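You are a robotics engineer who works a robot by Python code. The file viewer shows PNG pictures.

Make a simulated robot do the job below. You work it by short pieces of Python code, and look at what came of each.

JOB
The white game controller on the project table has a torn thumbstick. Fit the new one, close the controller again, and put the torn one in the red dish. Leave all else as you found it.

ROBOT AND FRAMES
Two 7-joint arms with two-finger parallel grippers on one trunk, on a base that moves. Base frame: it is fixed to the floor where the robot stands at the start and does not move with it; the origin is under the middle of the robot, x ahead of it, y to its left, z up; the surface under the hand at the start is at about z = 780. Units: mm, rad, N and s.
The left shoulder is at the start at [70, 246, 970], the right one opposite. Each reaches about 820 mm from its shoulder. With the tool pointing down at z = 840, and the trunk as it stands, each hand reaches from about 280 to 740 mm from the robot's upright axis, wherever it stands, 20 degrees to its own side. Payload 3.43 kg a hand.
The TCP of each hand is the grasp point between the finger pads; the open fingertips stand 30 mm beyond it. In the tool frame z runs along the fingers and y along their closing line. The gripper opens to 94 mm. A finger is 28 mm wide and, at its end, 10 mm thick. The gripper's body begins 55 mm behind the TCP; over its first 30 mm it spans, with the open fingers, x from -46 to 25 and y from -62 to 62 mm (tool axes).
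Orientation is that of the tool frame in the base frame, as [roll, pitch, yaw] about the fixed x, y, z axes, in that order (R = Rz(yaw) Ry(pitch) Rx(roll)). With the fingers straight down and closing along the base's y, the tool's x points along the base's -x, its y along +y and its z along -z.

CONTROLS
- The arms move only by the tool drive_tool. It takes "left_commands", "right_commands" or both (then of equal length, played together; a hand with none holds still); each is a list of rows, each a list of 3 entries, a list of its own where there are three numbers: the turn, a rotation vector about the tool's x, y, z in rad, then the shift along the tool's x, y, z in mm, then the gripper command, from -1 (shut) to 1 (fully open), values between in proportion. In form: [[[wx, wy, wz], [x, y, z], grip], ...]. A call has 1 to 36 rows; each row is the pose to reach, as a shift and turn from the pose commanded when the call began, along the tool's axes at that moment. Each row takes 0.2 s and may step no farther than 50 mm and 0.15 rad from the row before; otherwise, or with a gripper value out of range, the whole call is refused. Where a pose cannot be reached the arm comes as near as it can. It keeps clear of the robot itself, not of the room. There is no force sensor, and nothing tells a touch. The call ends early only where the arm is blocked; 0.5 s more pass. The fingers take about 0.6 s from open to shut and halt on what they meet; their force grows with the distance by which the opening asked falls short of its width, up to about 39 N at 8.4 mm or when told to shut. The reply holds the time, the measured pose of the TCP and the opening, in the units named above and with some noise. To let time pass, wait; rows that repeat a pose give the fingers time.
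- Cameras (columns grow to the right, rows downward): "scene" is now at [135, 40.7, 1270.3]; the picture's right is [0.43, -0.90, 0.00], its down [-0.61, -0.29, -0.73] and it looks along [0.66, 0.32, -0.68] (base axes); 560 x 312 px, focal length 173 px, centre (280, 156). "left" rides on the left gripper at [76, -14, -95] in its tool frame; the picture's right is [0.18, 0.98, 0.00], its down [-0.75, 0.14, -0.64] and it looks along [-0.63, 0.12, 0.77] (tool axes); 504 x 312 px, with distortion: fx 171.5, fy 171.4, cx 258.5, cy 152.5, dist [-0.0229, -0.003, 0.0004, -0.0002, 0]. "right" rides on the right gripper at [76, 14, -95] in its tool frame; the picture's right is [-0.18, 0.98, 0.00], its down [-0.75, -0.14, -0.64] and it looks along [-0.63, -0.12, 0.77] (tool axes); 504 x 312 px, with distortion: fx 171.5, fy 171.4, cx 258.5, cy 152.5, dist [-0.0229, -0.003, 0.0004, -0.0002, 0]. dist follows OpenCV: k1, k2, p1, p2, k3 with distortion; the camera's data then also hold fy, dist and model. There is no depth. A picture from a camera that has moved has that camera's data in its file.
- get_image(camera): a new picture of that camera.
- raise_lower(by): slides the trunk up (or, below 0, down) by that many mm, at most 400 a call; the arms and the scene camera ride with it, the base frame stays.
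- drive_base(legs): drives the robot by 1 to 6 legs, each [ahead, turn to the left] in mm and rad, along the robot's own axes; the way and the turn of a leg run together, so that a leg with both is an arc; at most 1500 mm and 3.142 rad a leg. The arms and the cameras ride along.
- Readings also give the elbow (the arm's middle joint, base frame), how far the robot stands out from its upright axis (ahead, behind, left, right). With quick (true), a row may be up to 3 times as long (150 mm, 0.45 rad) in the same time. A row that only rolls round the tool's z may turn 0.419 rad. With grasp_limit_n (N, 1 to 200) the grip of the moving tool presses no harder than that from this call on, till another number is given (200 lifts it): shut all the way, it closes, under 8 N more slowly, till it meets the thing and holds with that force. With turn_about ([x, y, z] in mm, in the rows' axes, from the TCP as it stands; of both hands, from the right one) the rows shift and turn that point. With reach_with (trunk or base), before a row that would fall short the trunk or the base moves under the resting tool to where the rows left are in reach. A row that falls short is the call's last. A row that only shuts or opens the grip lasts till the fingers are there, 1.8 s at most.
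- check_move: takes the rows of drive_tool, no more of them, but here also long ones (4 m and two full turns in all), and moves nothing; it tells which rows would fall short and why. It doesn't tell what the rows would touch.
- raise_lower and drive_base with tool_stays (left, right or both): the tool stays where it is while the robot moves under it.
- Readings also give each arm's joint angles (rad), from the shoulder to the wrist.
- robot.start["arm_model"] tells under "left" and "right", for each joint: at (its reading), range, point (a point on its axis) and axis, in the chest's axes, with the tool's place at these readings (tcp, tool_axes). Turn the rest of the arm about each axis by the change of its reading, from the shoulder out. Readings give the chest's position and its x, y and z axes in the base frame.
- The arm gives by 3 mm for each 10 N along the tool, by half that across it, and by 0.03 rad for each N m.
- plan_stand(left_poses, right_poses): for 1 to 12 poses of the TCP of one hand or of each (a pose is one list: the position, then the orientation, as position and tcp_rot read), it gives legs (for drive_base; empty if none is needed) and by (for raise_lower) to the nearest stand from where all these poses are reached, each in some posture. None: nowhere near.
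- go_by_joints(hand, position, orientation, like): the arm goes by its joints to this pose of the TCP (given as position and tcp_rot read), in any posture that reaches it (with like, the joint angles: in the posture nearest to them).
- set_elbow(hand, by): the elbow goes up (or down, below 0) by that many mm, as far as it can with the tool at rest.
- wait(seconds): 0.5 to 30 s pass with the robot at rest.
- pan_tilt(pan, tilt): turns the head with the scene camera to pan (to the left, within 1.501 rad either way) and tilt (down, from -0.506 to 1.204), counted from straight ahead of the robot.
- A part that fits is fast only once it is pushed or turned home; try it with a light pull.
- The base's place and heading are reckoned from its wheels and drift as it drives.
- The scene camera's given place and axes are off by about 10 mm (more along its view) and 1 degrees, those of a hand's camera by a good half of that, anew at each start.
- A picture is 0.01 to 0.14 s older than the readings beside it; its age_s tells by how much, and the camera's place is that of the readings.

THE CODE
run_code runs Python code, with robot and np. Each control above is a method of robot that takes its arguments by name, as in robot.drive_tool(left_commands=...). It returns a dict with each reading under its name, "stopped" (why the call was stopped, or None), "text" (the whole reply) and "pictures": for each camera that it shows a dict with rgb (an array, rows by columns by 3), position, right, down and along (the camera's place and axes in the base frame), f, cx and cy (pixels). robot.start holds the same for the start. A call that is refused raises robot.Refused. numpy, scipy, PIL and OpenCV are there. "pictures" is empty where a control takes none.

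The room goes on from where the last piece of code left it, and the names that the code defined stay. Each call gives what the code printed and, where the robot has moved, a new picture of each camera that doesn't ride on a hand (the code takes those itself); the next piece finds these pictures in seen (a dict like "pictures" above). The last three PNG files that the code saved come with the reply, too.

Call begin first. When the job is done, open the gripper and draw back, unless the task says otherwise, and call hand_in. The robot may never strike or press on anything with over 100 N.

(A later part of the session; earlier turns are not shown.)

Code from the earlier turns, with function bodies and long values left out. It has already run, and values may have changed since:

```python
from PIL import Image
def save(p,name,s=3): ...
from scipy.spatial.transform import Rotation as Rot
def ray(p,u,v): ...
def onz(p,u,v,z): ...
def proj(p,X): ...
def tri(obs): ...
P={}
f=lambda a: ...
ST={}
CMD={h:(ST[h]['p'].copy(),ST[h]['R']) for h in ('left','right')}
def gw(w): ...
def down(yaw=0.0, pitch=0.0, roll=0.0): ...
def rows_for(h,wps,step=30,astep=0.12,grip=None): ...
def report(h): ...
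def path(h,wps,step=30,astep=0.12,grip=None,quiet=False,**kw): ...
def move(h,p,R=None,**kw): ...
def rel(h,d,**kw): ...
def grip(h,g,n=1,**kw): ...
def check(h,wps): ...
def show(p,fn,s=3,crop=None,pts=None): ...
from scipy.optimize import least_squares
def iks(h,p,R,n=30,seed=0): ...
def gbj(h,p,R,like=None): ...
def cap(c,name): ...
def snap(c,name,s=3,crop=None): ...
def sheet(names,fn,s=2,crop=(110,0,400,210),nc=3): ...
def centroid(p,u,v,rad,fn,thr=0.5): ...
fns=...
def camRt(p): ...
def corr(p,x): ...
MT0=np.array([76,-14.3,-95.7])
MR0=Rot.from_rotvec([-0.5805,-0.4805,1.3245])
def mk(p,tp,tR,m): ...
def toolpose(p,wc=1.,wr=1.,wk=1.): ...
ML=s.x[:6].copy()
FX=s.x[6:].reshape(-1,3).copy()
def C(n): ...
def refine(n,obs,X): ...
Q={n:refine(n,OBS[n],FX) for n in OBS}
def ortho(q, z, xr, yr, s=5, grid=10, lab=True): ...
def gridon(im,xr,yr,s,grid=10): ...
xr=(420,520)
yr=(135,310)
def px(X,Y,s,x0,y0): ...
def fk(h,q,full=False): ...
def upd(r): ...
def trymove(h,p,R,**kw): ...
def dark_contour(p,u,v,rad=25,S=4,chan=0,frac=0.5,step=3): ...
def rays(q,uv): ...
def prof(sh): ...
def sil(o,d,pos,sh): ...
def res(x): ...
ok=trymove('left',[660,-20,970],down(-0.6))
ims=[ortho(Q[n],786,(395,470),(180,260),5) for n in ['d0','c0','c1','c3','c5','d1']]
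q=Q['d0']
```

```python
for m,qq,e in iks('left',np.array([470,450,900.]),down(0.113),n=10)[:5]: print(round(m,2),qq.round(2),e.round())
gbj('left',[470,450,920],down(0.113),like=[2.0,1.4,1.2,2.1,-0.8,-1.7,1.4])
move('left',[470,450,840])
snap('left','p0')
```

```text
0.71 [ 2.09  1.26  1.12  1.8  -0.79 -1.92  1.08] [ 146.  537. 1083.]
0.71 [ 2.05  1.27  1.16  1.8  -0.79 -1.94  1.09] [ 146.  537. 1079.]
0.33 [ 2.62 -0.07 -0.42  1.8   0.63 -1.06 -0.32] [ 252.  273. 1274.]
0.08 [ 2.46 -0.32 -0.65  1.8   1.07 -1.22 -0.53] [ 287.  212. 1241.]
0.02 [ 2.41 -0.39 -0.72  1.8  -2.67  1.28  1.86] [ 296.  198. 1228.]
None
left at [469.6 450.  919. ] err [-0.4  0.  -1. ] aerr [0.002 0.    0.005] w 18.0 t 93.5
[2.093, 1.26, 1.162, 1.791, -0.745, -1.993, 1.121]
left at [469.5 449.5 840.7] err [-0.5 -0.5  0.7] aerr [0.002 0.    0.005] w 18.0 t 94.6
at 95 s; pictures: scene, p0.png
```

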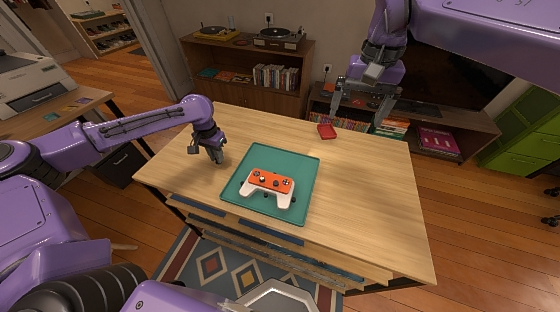

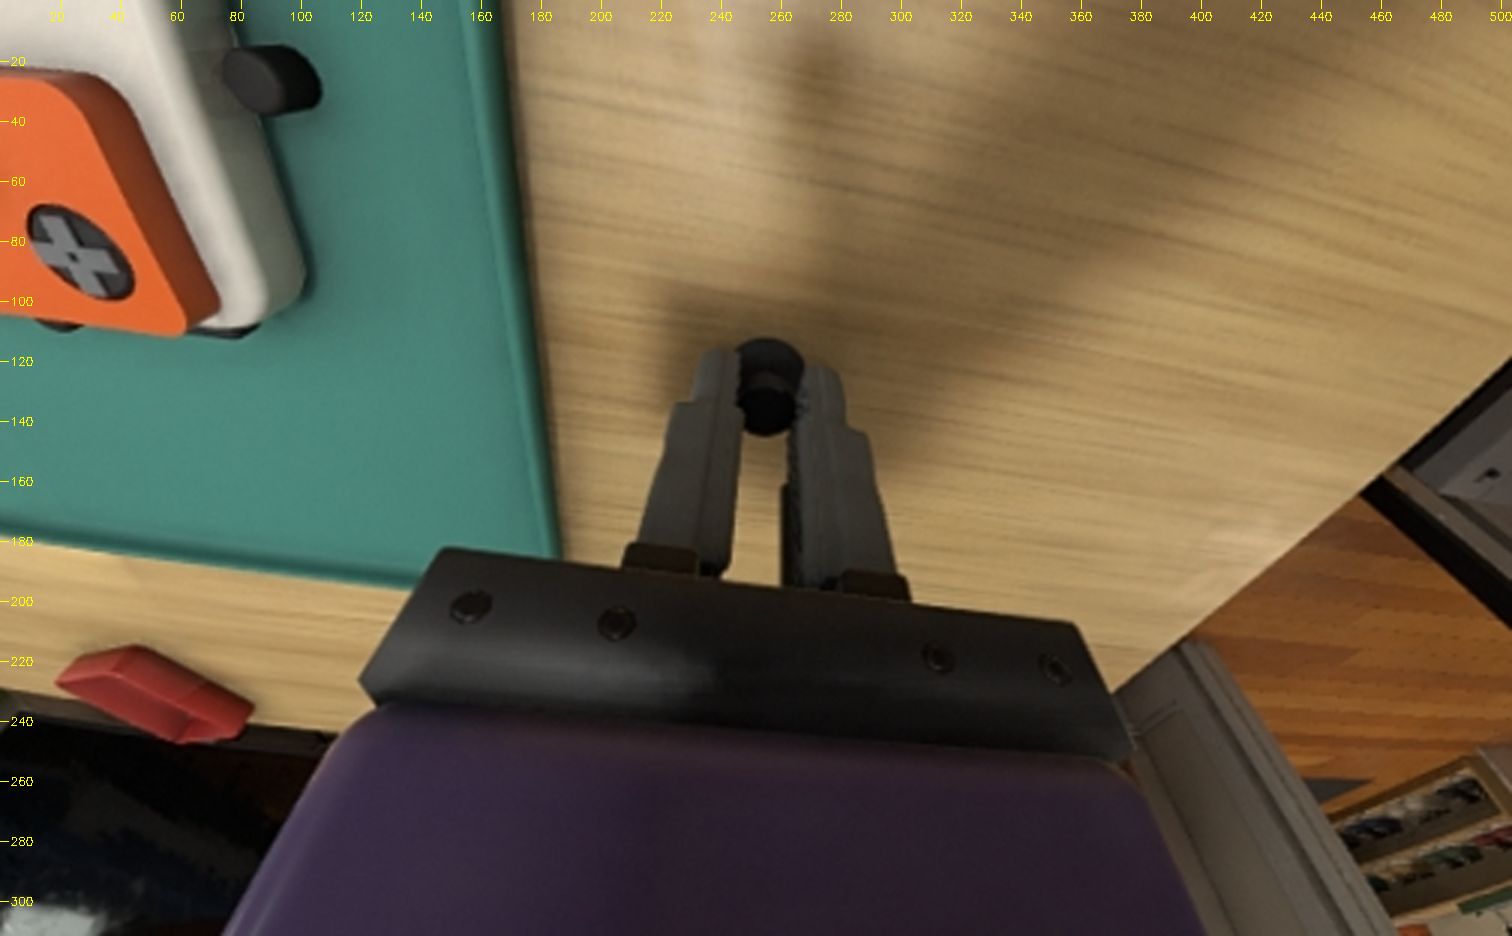

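```python
move('left',[470,450,822.3],step=6)
cap('left','p1')
grip('left',gw(24));grip('left',gw(44))
cap('left','p2')
move('left',[470,450,870],step=20)
cap('left','p3')
sheet(['p1','p2','p3'],'sheet.png',s=6,crop=(210,70,310,170),nc=3)
```

```text
left at [470.8 449.9 822.8] err [ 0.8 -0.1  0.5] aerr [0.001 0.002 0.006] w 18.0 t 95.6
left at [470.2 450.5 822.7] err [0.2 0.5 0.4] aerr [ 0.003  0.    -0.002] w 24.1 t 96.6
left at [470.5 449.4 821.6] err [ 0.5 -0.6 -0.7] aerr [ 0.003  0.    -0.002] w 44.0 t 97.2
left at [469.  447.7 869.1] err [-1.  -2.3 -0.9] aerr [ 0.003  0.    -0.002] w 44.0 t 98.4
at 98 s; pictures: scene, sheet.png
```

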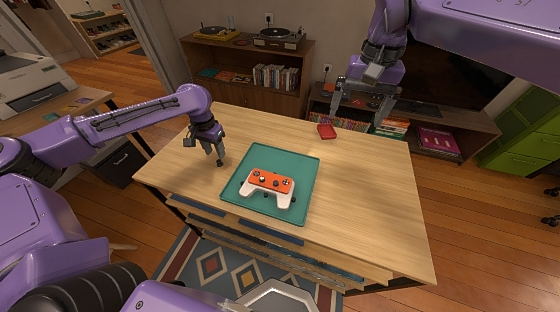

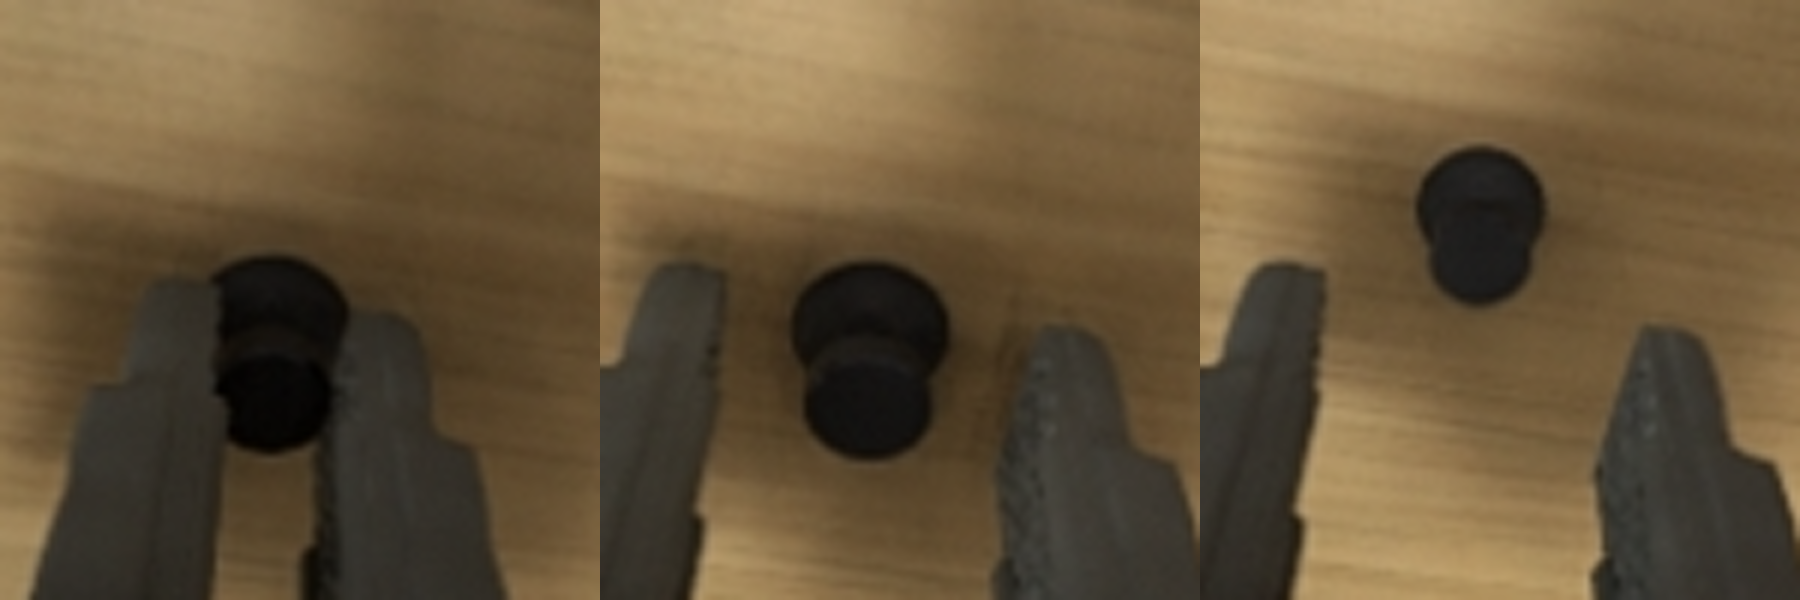

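```python
move('left',[470,420,930],grip=1.0)
poses=[([475,230,905],down(0.113)),([470,205,900],down(-0.8)),([462,205,900],down(-1.45)),([465,230,905],down(0.113,0.5))]
for i,(p,R) in enumerate(poses):
    if trymove('left',p,R): robot.wait(seconds=0.5); cap('left','e%d'%i); print(ST['left']['q'])
EN=[n for n in P if n[0]=='e']
ims=[ortho(C(n),826,xr,yr,4.5) for n in EN]
Image.fromarray(np.vstack([np.hstack(ims[i:i+2]) for i in (0,2)])).save('o.png')
```

```text
left at [470.9 419.1 929.6] err [ 0.9 -0.9 -0.4] aerr [ 0.003  0.    -0.002] w 94.1 t 99.5
left at [474.2 228.5 904.7] err [-0.8 -1.5 -0.3] aerr [ 0.002  0.001 -0.001] w 94.1 t 101.5
[2.07, 0.813, 1.173, 1.974, -0.745, -1.71, 1.546]
left at [469.6 205.5 900.1] err [-0.4  0.5  0.1] aerr [0.    0.004 0.   ] w 94.1 t 104.2
[1.899, 0.791, 1.36, 1.988, -0.78, -1.817, 0.778]
left at [462.2 205.2 900. ] err [0.2 0.2 0. ] aerr [ 0.001  0.005 -0.003] w 94.1 t 106.4
[1.808, 0.82, 1.456, 2.023, -0.792, -1.892, 0.185]
left at [465.6 229.8 905. ] err [ 0.6 -0.2  0. ] aerr [ 0.004  0.    -0.003] w 94.1 t 110.1
[1.929, 1.033, 1.335, 2.365, -1.391, -1.621, 1.81]
at 111 s; pictures: scene, o.png
```

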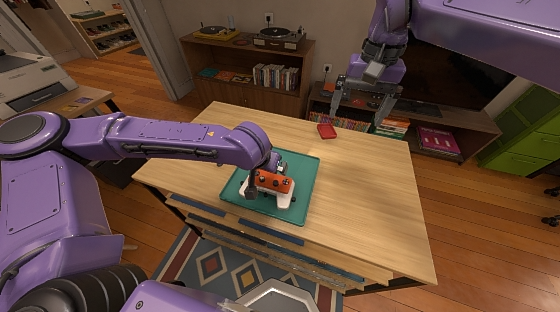

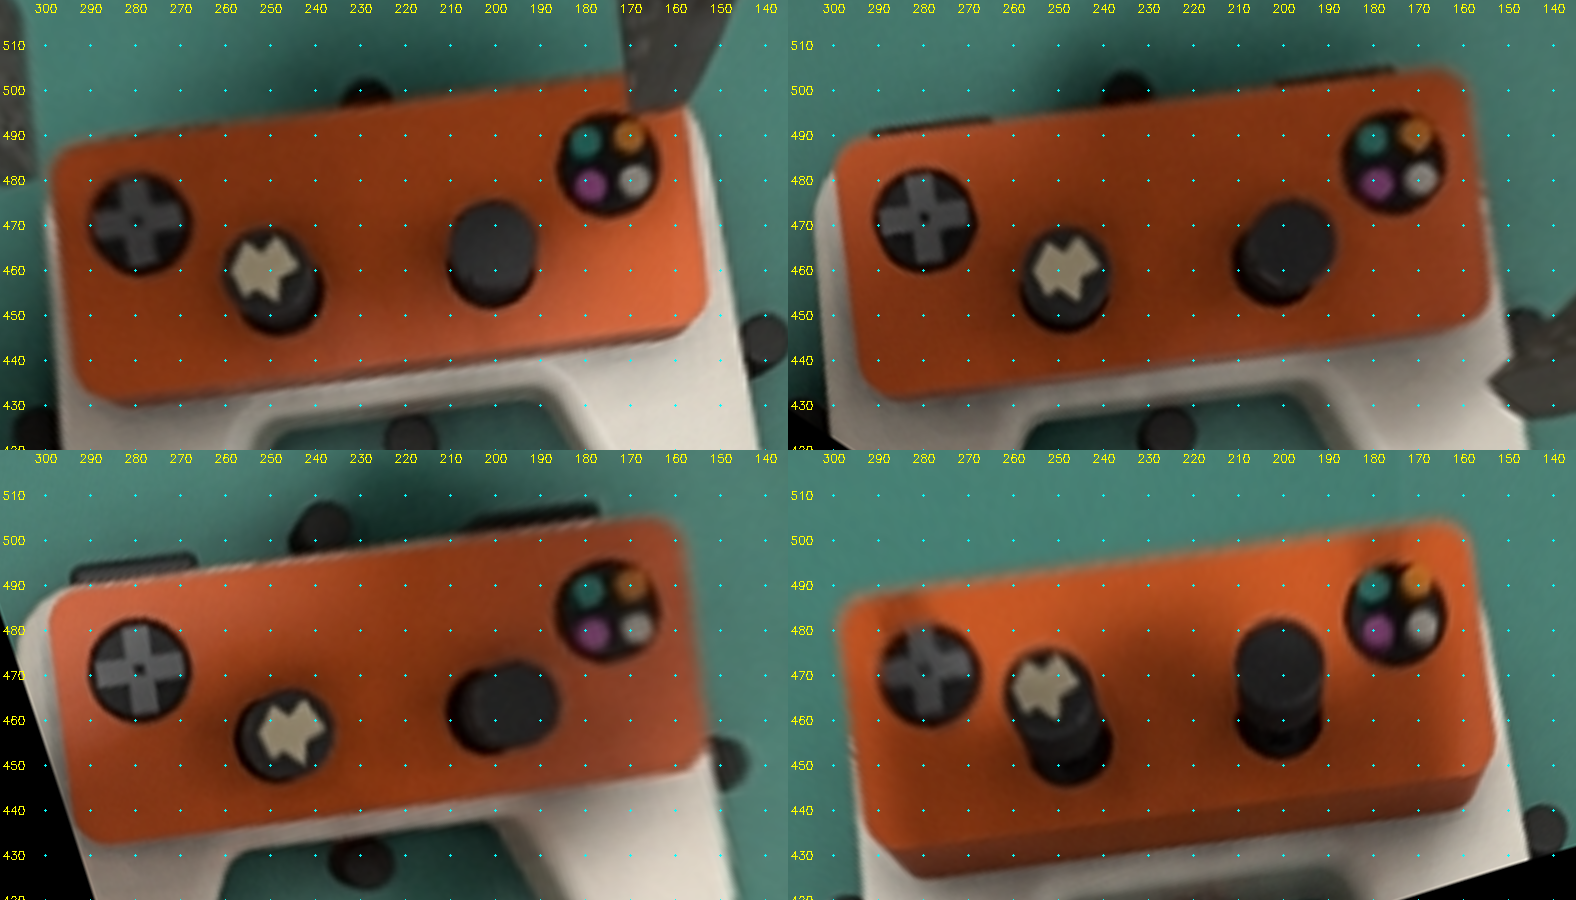

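```python
CTR0=np.array([472.3,220.3,825.7]);YAW0=0.113
FL=Rot.from_euler('z',-YAW0).apply(FX-CTR0)  # features in the plate frame
def W(loc,pose): return Rot.from_euler('z',pose[3]).apply(loc)+pose[:3]
def feats(n,q,X):
    uv=proj(q,X);out=[]
    for (u,v),(rad,fn),x in zip(uv,fns,X):
        k=170/np.linalg.norm(x-q['position'])
        out.append(centroid(P[n],u,v,rad*(max(k,1) if rad>9 else 1),fn))
    return np.array(out)
pose=np.array([469,226,825.7,0.125])
EO={n:feats(n,C(n),W(FL,pose)) for n in EN}
s=least_squares(lambda x:np.concatenate([(proj(C(n),W(FL,x))-EO[n]).ravel() for n in EN]),pose);POSE=s.x;print(POSE.round(3),s.fun.round(1));print(W(FL,POSE).round(1))
print('torn hole',Rot.from_euler('z',-YAW0).apply(np.array([459.5,243,825.7])-CTR0),Rot.from_euler('z',-YAW0).apply(np.array([465,195.7,825.7])-CTR0),FL)
move('left',[450,430,960],down(0.113))
r=gbj('right',[500,120,980],down(1.2),like=[1.84,-0.1,1.27,1.21,-0.71,-1.7,0.0])
```

```text
[4.69122e+02 2.25813e+02 8.25100e+02 1.25000e-01] [ 0.1  0.5  0.   0.3 -0.1  0.4 -0.1  0.6 -0.2  0.1 -0.3 -0.1 -0.4  0.1
 -0.8  0.2 -0.  -0.3  0.  -0.3  0.2 -0.4 -0.3  0.1 -0.1 -0.1 -0.1 -0.3
  0.2 -0.   0.8  0.3]
[[479.  179.  826.5]
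 [488.1 179.8 825.9]
 [456.4 248.7 837.6]
 [471.2 279.4 826.4]]
torn hole [-10.1587208   23.99854978   0.        ] [-10.02733062 -23.61996276   0.        ] [[  3.97157275 -47.73042182   1.39271277]
 [ 13.05901154 -48.03036739   0.75212925]
 [ -9.80351641  24.34991309  12.47539115]
 [  8.71779072  52.88518063   1.29957313]]
left at [450.2 429.9 958. ] err [ 0.2 -0.1 -2. ] aerr [-0.002 -0.005 -0.006] w 94.1 t 112.4
None
right at [500.  120.4 980.8] err [0.  0.4 0.8] aerr [-0.002  0.003 -0.   ] w 94.1 t 118.0
[2.334, 0.047, 1.051, 1.466, -0.265, -1.566, 0.511]
at 118 s; pictures: scene
```

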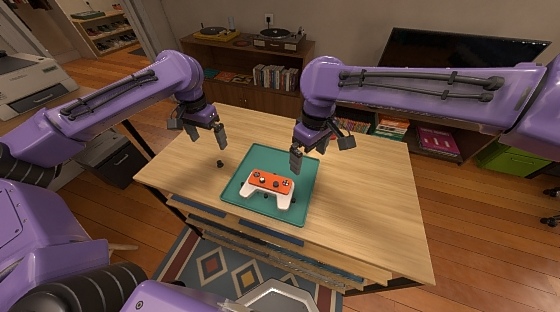

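```python
YP=0.125+np.pi/2
poses=[([470,215,905],down(YP)),([470,215,905],down(YP,0.5)),([470,200,925],down(YP,-0.3)),([475,225,905],down(0.9)),([480,215,905],down(0.1)),([480,215,905],down(0.1,0.5)),([460,225,905],down(2.5)),([470,215,920],down(YP,0,0.3)),([470,215,920],down(YP,0,-0.3))]
for i,(p,R) in enumerate(poses):
    if trymove('right',p,R): robot.wait(seconds=0.5); cap('right','r%d'%i); print(ST['right']['q'])
RN=[n for n in P if n[0]=='r' and len(n)==2]
sheet(RN,'sheet.png')
for n in RN:
    p=P[n];c,Rc=camRt(p)
    print(n,p['tR'].inv().apply(c-p['tp']).round(1),(p['tR'].inv()*Rc).as_rotvec().round(4))
```

```text
right at [471.4 213.5 905.2] err [ 1.4 -1.5  0.2] aerr [-0.002 -0.004 -0.   ] w 94.1 t 119.6
[2.089, -0.227, 1.131, 1.23, -0.436, -1.529, 0.148]
right at [471.4 214.2 905. ] err [ 1.4 -0.8  0. ] aerr [ 0.001 -0.001 -0.005] w 94.1 t 121.6
[1.977, 0.124, 1.227, 1.595, -0.784, -0.942, -0.007]
right at [469.5 199.1 924.5] err [-0.5 -0.9 -0.5] aerr [-0.     0.001 -0.   ] w 94.1 t 124.7
[1.913, -0.34, 1.33, 0.998, -0.415, -2.187, 0.503]
right at [476.2 225.  905.3] err [1.2 0.  0.3] aerr [ 0.001 -0.002  0.004] w 94.1 t 127.4
[1.955, -0.227, 1.267, 1.15, -0.56, -1.665, 1.031]
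right at [480.7 215.3 905. ] err [0.7 0.3 0. ] aerr [ 0.001 -0.002 -0.   ] w 94.1 t 129.7
[2.086, -0.241, 1.108, 1.19, -0.412, -1.531, 1.71]
right at [479.4 214.6 904.3] err [-0.6 -0.4 -0.7] aerr [ 0.     0.001 -0.003] w 94.1 t 131.7
[2.325, -0.291, 1.047, 1.522, -0.909, -1.218, 2.04]
right at [460.  224.2 906.3] err [ 0.  -0.8  1.3] aerr [0.002 0.002 0.004] w 94.1 t 136.9
[1.796, -0.18, 1.47, 1.213, -0.733, -1.834, -0.391]
right at [470.3 213.6 919.6] err [ 0.3 -1.4 -0.4] aerr [-0.001  0.     0.001] w 94.1 t 139.4
[1.85, -0.248, 1.344, 0.932, -0.246, -1.984, 0.248]
right at [469.4 214.4 919.9] err [-0.6 -0.6 -0.1] aerr [-0.001  0.001 -0.001] w 94.1 t 141.5
[2.086, -0.162, 1.264, 1.433, -0.855, -1.524, 0.428]
r0 [ 74.6  14.6 -92.9] [-0.5042 -0.6119  1.6763]
r1 [ 74.9  14.2 -94.6] [-0.5068 -0.6064  1.6773]
r2 [ 73.5  12.1 -95.5] [-0.5025 -0.6061  1.678 ]
r3 [ 74.4  15.5 -93.8] [-0.5081 -0.609   1.6757]
r4 [ 76.5  15.  -94.8] [-0.5058 -0.6094  1.6739]
r5 [ 75.8  16.4 -94.5] [-0.5062 -0.6099  1.6732]
r6 [ 75.1  12.6 -94.3] [-0.5047 -0.6097  1.6785]
r7 [ 73.1  12.9 -95.8] [-0.5068 -0.6063  1.6773]
r8 [ 73.9  12.9 -94.4] [-0.506  -0.6072  1.677 ]
at 142 s; pictures: scene, sheet.png
```

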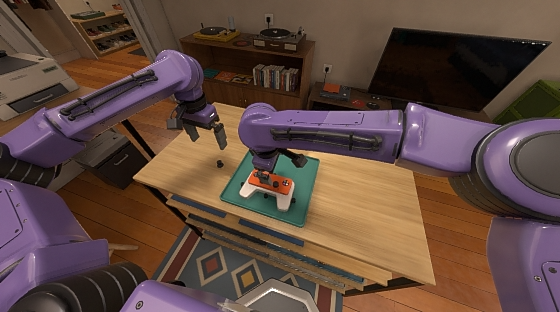

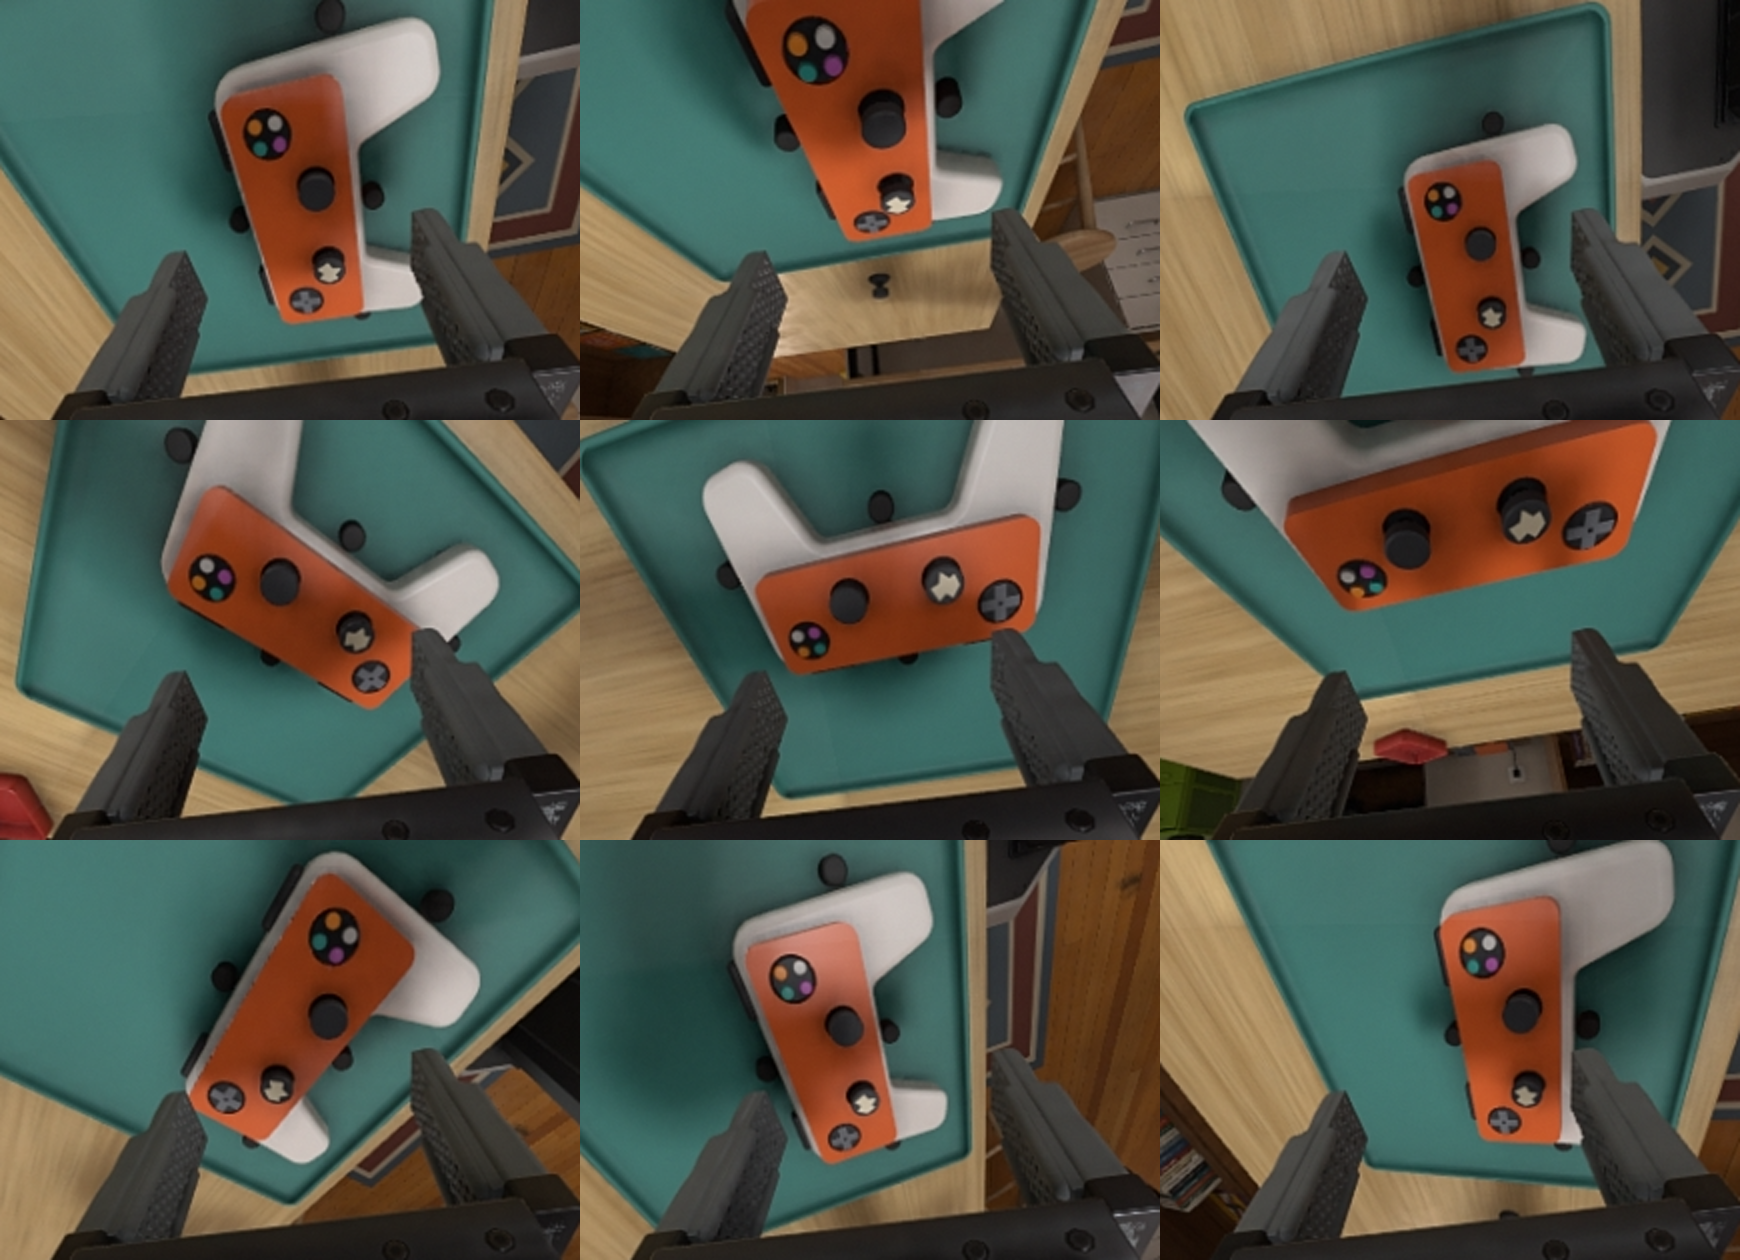

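```python
MT={'left':MT0,'right':np.mean([P[n]['tR'].inv().apply(camRt(P[n])[0]-P[n]['tp']) for n in RN],0)}
MR={'left':MR0,'right':Rot.concatenate([P[n]['tR'].inv()*camRt(P[n])[1] for n in RN]).mean()}
MM={'left':ML,'right':np.zeros(6)}
def mk(p,tp,tR,m):
    h=p['hand'];q=dict(p);q['position']=tp+tR.apply(MT[h]+m[:3]);M=(tR*MR[h]*Rot.from_rotvec(m[3:6])).as_matrix();q['right'],q['down'],q['along']=M.T;return q
def toolpose(p,wc=1.,wr=1.,wk=1.):
    h=p['hand'];c,Rc=camRt(p);R1=Rc*MR[h].inv();p1=c-R1.apply(MT[h])
    Wt=np.array([wc,wr,wk]);Wt=Wt/Wt.sum();Rk=p['cmd'][1]
    rv=Wt[0]*(R1*Rk.inv()).as_rotvec()+Wt[1]*(p['tR']*Rk.inv()).as_rotvec()
    return Wt[0]*p1+Wt[1]*p['tp']+Wt[2]*p['cmd'][0],Rot.from_rotvec(rv)*Rk
def C(n,**kw):
    p=P[n] if isinstance(n,str) else n
    return mk(p,*toolpose(p,**kw),MM[p['hand']])
clk3={'r0':[(280,144),(261,148),(329,271),(306,301)],'r1':[(832,66),(807,71),(897,204),(872,223)],'r2':[(1451,207),(1437,211),(1492,315),(1472,349)],
'r3':[(225,577),(216,593),(356,638),(371,678)],'r4':[(815,633),(819,648),(944,585),(1000,602)],'r5':[(1368,572),(1375,585),(1526,524),(1590,528)],
'r6':[(337,955),(319,941),(276,1088),(226,1098)],'r7':[(805,987),(788,992),(864,1103),(844,1138)],'r8':[(1491,964),(1474,966),(1526,1094),(1504,1121)]}
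RO={}
for i,n in enumerate(clk3):
    RO[n]=[]
    for (X,Y),(rad,fn) in zip(clk3[n],fns):
        u=(X-580*(i%3)+.5)/2-.5+110;v=(Y-420*(i//3)+.5)/2-.5
        if n=='r5' and rad>9: rad*=1.25
        RO[n].append(centroid(P[n],u,v,rad,fn))
TP={n:toolpose(P[n]) for n in RO}
def res(x): return np.r_[np.concatenate([(proj(mk(P[n],*TP[n],x),W(FL,x[6:]))-np.array(RO[n])).ravel() for n in RO])/0.5,x[:3]/5,x[3:6]/0.01]
s=least_squares(res,np.r_[np.zeros(6),POSE],loss='soft_l1');print(s.x.round(3),np.std(s.fun[:-6])*.5,np.sqrt(np.diag(np.linalg.inv(s.jac.T@s.jac))).round(3))
MM['right']=s.x[:6].copy();POSER=s.x[6:].copy()
def portho(q,pose,z,xr=(-45,45),yr=(-85,85),s=4.5,grid=10):
    q=dict(q);Ri=Rot.from_euler('z',-pose[3]);q['position']=Ri.apply(q['position']-pose[:3])
    for k in('right','down','along'): q[k]=Ri.apply(q[k])
    return ortho(q,z,xr,yr,s,grid)
ims=[portho(C(n),POSER,0) for n in ['r0','r2','r4','r6']]+[portho(C(n),POSE,0) for n in ['e1','e2']]
Image.fromarray(np.vstack([np.hstack(ims[i:i+2]) for i in (0,2,4)])).save('o.png')
```

```text
[ 5.57300e+00  3.26000e-01 -3.06100e+00 -1.10000e-02 -2.00000e-03
  2.00000e-03  4.69142e+02  2.26381e+02  8.24196e+02  1.32000e-01] 0.2791264996945456 [0.862 0.903 0.838 0.005 0.004 0.004 0.17  0.156 0.468 0.004]
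at 142 s; pictures: o.png
```

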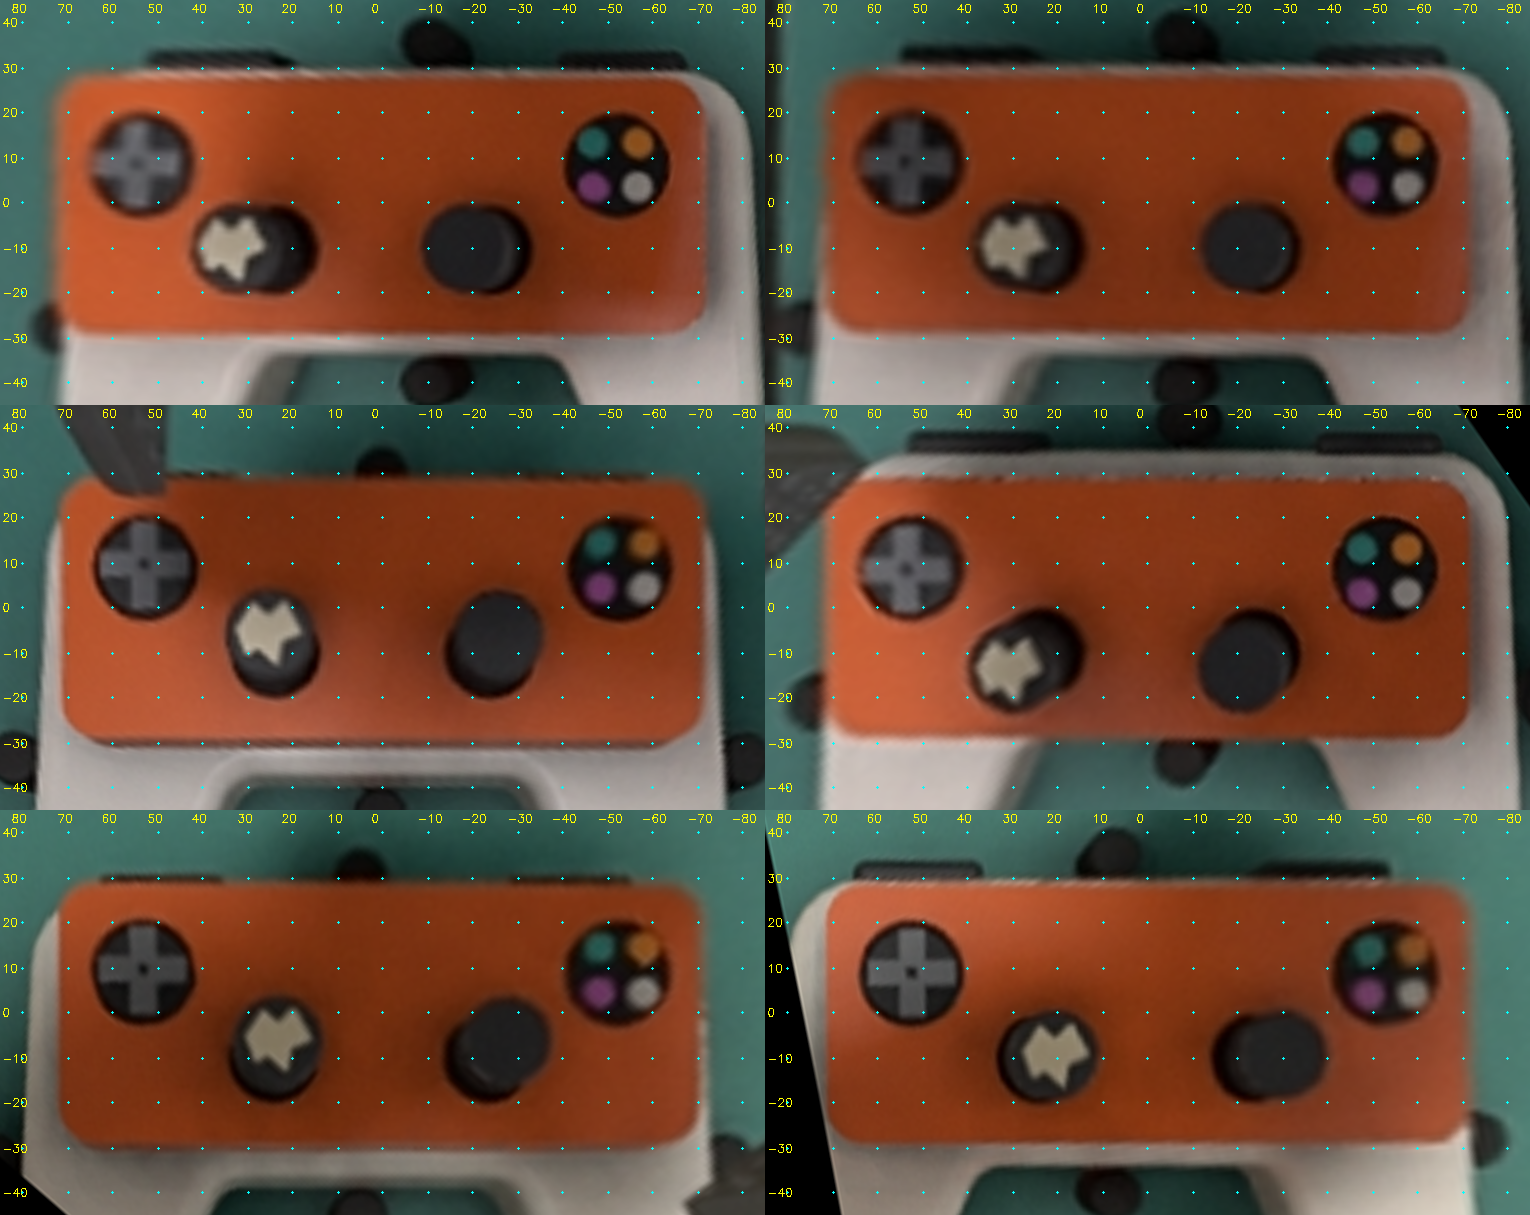

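```python
YP=0.129+np.pi/2
move('right',[469.1,226.3,900],down(YP),grip=gw(74))
trymove('left',[450,375,865],down(-1.2,0.55))
move('right',[469.1,226.3,862],step=15)
move('right',[469.1,226.3,846.8],step=8)
robot.wait(seconds=0.5)
snap('right','h0',s=6,crop=(140,20,380,200));snap('left','h0l',s=6,crop=(140,20,380,200))
```

```text
right at [468.6 226.9 900.1] err [-0.5  0.6  0.1] aerr [-0.     0.003  0.004] w 73.9 t 143.1
left at [450.3 376.3 864.2] err [ 0.3  1.3 -0.8] aerr [ 0.001 -0.001  0.004] w 94.1 t 146.0
right at [469.  226.9 861.9] err [-0.1  0.6 -0.1] aerr [-0.     0.001  0.004] w 73.9 t 147.1
right at [468.  225.9 846.7] err [-1.1 -0.4 -0.1] aerr [-0.     0.001  0.004] w 73.9 t 147.9
at 148 s; pictures: scene, h0.png, h0l.png
```

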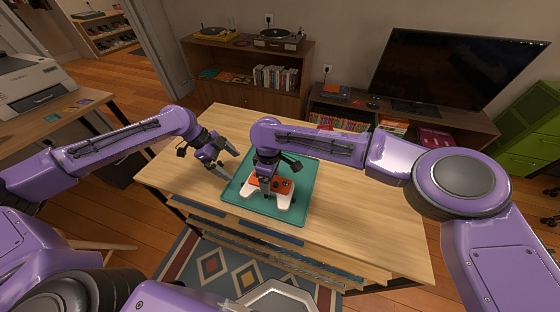

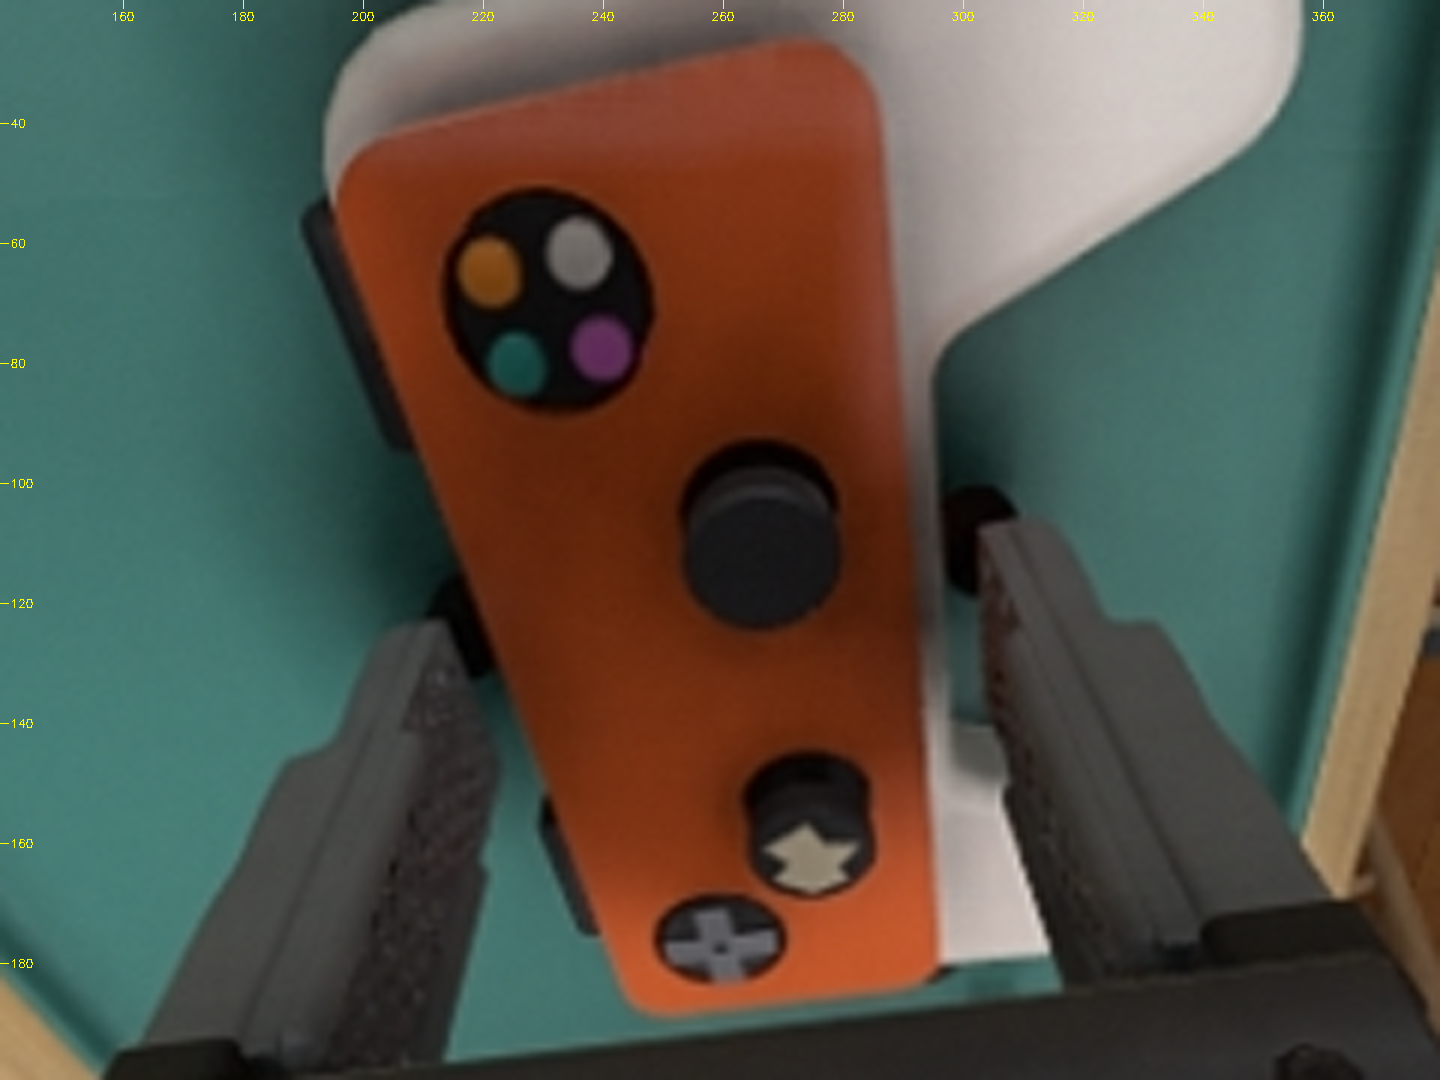

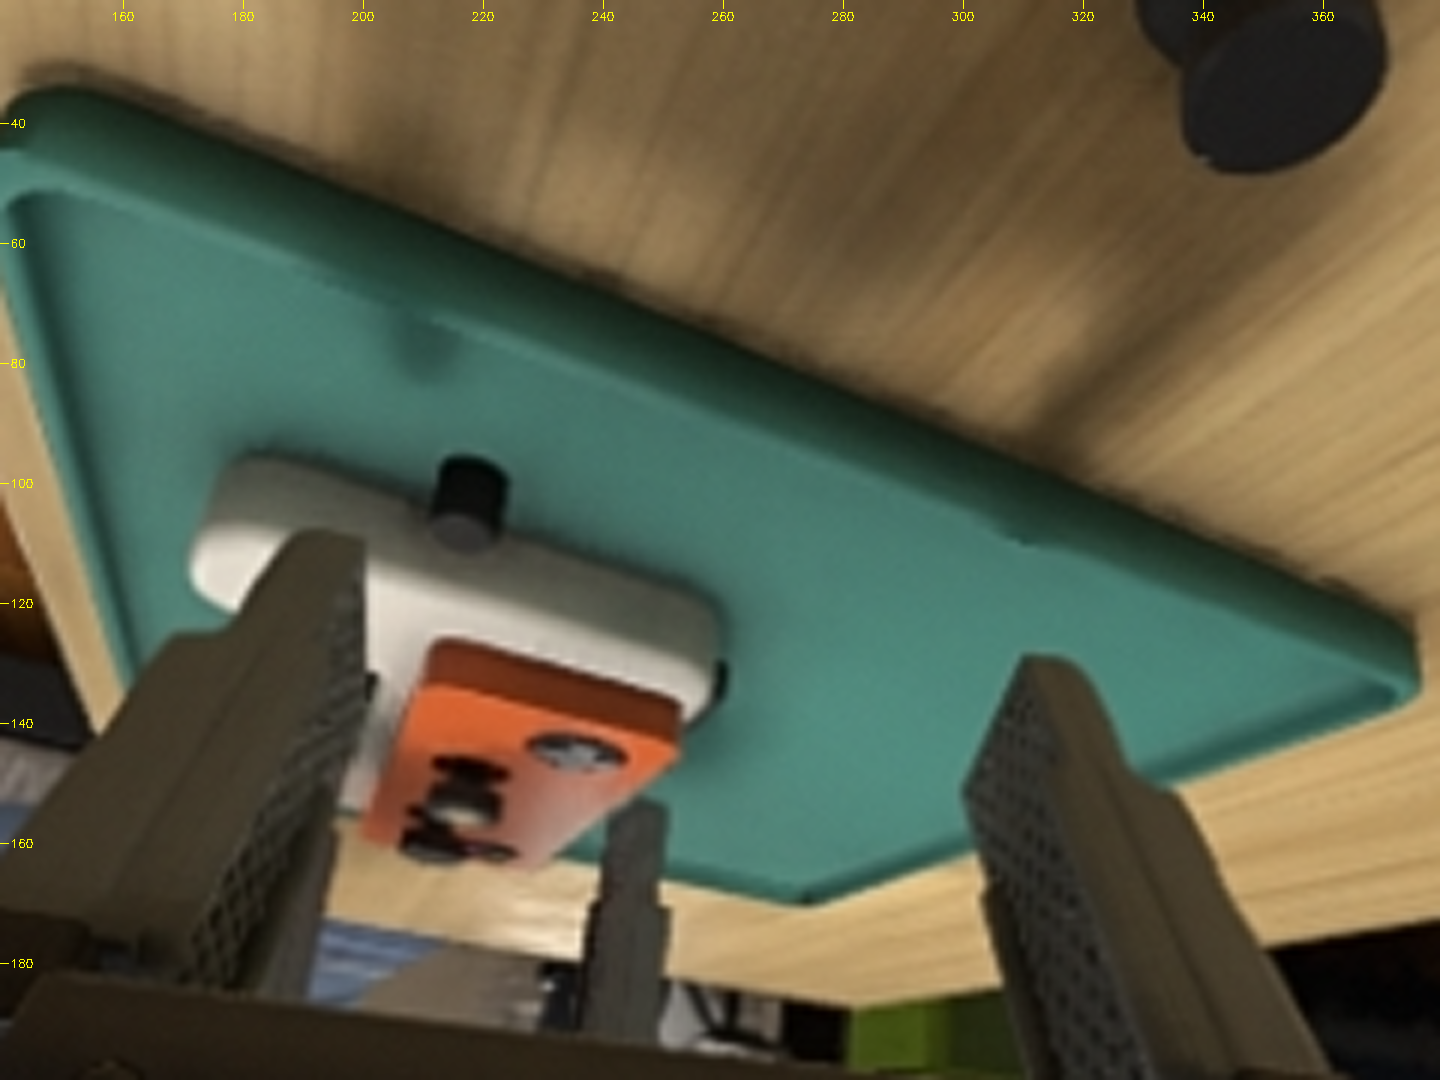

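```python
def Ct(n):
    p=P[n];return mk(p,np.zeros(3),Rot.identity(),MM[p['hand']])
def plate_in_tool(n,guess=None,idx=(0,1,3)):
    p=P[n];q=mk(p,np.zeros(3),down(np.pi/2),MM['right'])
    x0=np.array([0,0,-22,0.]) if guess is None else guess
    uv=proj(q,W(FL,x0));ob=[]
    for j in idx:
        k=160/np.linalg.norm(W(FL,x0)[j]-q['position']);ob.append(centroid(p,*uv[j],fns[j][0]*k*(1.2 if j<2 else 1),fns[j][1]))
    ob=np.array(ob);s=least_squares(lambda x:(proj(q,W(FL[list(idx)],x))-ob).ravel(),x0);return s.x,s.fun,ob,q
x,fu,ob,q=plate_in_tool('h0');print(x.round(3),fu.round(2),ob)
ql=C('h0l');tp,tR=toolpose(P['h0'])
tips=tp+tR.apply([[xx,yy,30] for xx in(-14,14) for yy in(-47,-37,37,47)])
pl=W([[xx,yy,zz] for xx in(-28.5,28.5) for yy in (63,) for zz in(0,-10)]+[[xx,71,zz] for xx in(-20,20) for zz in(0,-10)],POSE)
show(ql,'a.png',12,(190,110,280,180),proj(ql,np.vstack([tips,pl])))
# fingertip edges in the right picture, at tool z=30
qt=Ct('h0')
for u,v in [(213.5,123),(222.5,147),(302.5,107),(303.5,131)]: print(onz(qt,u,v,30).round(1))
```

```text
[ 8.6100e-01  3.9600e-01 -2.1994e+01 -1.0000e-03] [-0.47  0.12  0.47 -0.19  0.02  0.1 ] [[239.80918874  77.64962748]
 [225.72423835  79.85327061]
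 [259.77570565 177.56615423]]
[ 12.8 -37.6  30. ]
[-13.8 -38.4  30. ]
[13.5 37.5 30. ]
[-9.9 37.9 30. ]
at 148 s; pictures: a.png
```

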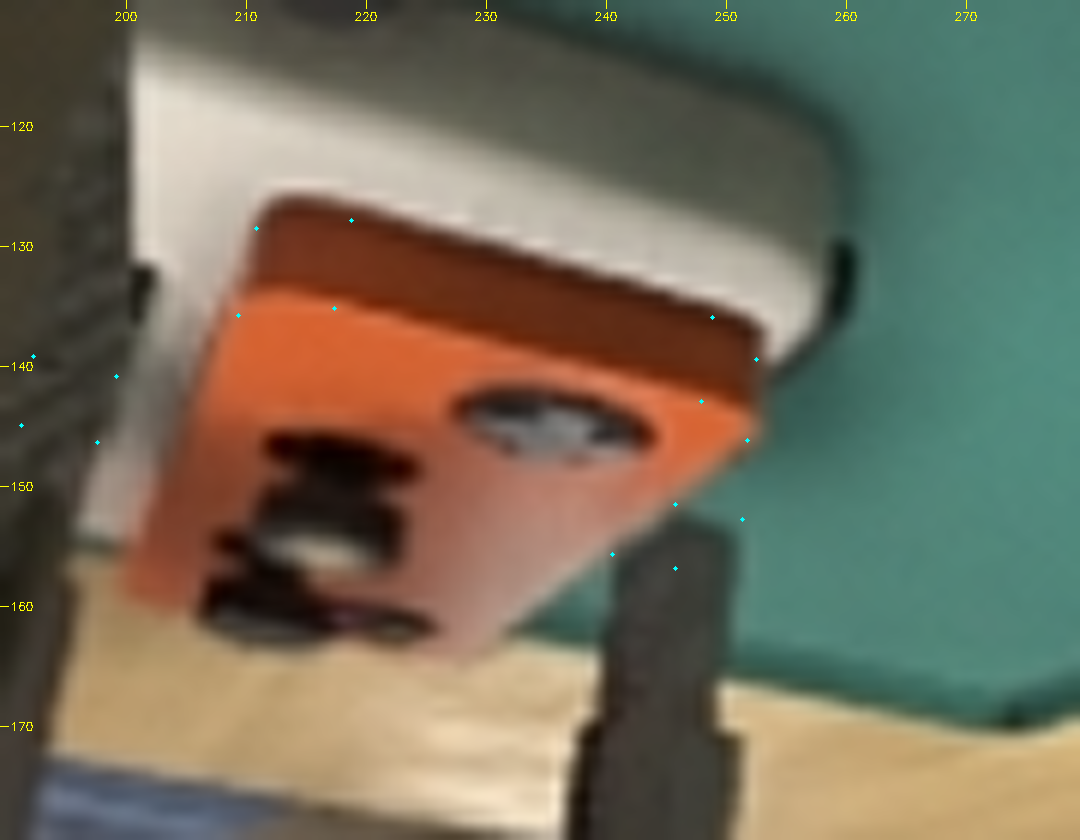

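```python
rel('right',[0.6,0.1,0])
grip('right',gw(62),grasp_limit_n=25)
grip('right',-1,grasp_limit_n=25)
robot.wait(seconds=0.5)
cap('right','h1');cap('left','h1l');print(plate_in_tool('h1')[0].round(3))
GRASP=(CMD['right'][0].copy(),CMD['right'][1])
rel('right',[0,0,4],step=1.5)
cap('right','h2');cap('left','h2l');print(plate_in_tool('h2')[0].round(3))
sheet(['h1','h2'],'a.png',s=4,crop=(160,0,370,200),nc=2)
sheet(['h1l','h2l'],'b.png',s=8,crop=(170,85,280,185),nc=2)
```

```text
right at [469.1 225.7 846.2] err [-0.6 -0.7 -0.6] aerr [-0.     0.001  0.004] w 73.9 t 148.8
right at [469.9 226.5 846.5] err [ 0.2  0.1 -0.3] aerr [-0.     0.001  0.004] w 62.0 t 149.6
right at [469.9 226.8 846.4] err [ 0.2  0.4 -0.4] aerr [-0.001  0.002  0.004] w 57.5 t 150.4
[  0.027   0.162 -21.446  -0.   ]
right at [469.7 227.2 849.8] err [-0.   0.8 -1. ] aerr [-0.001  0.     0.002] w 57.5 t 152.0
[  0.043   0.184 -21.485  -0.   ]
at 152 s; pictures: scene, a.png, b.png
```

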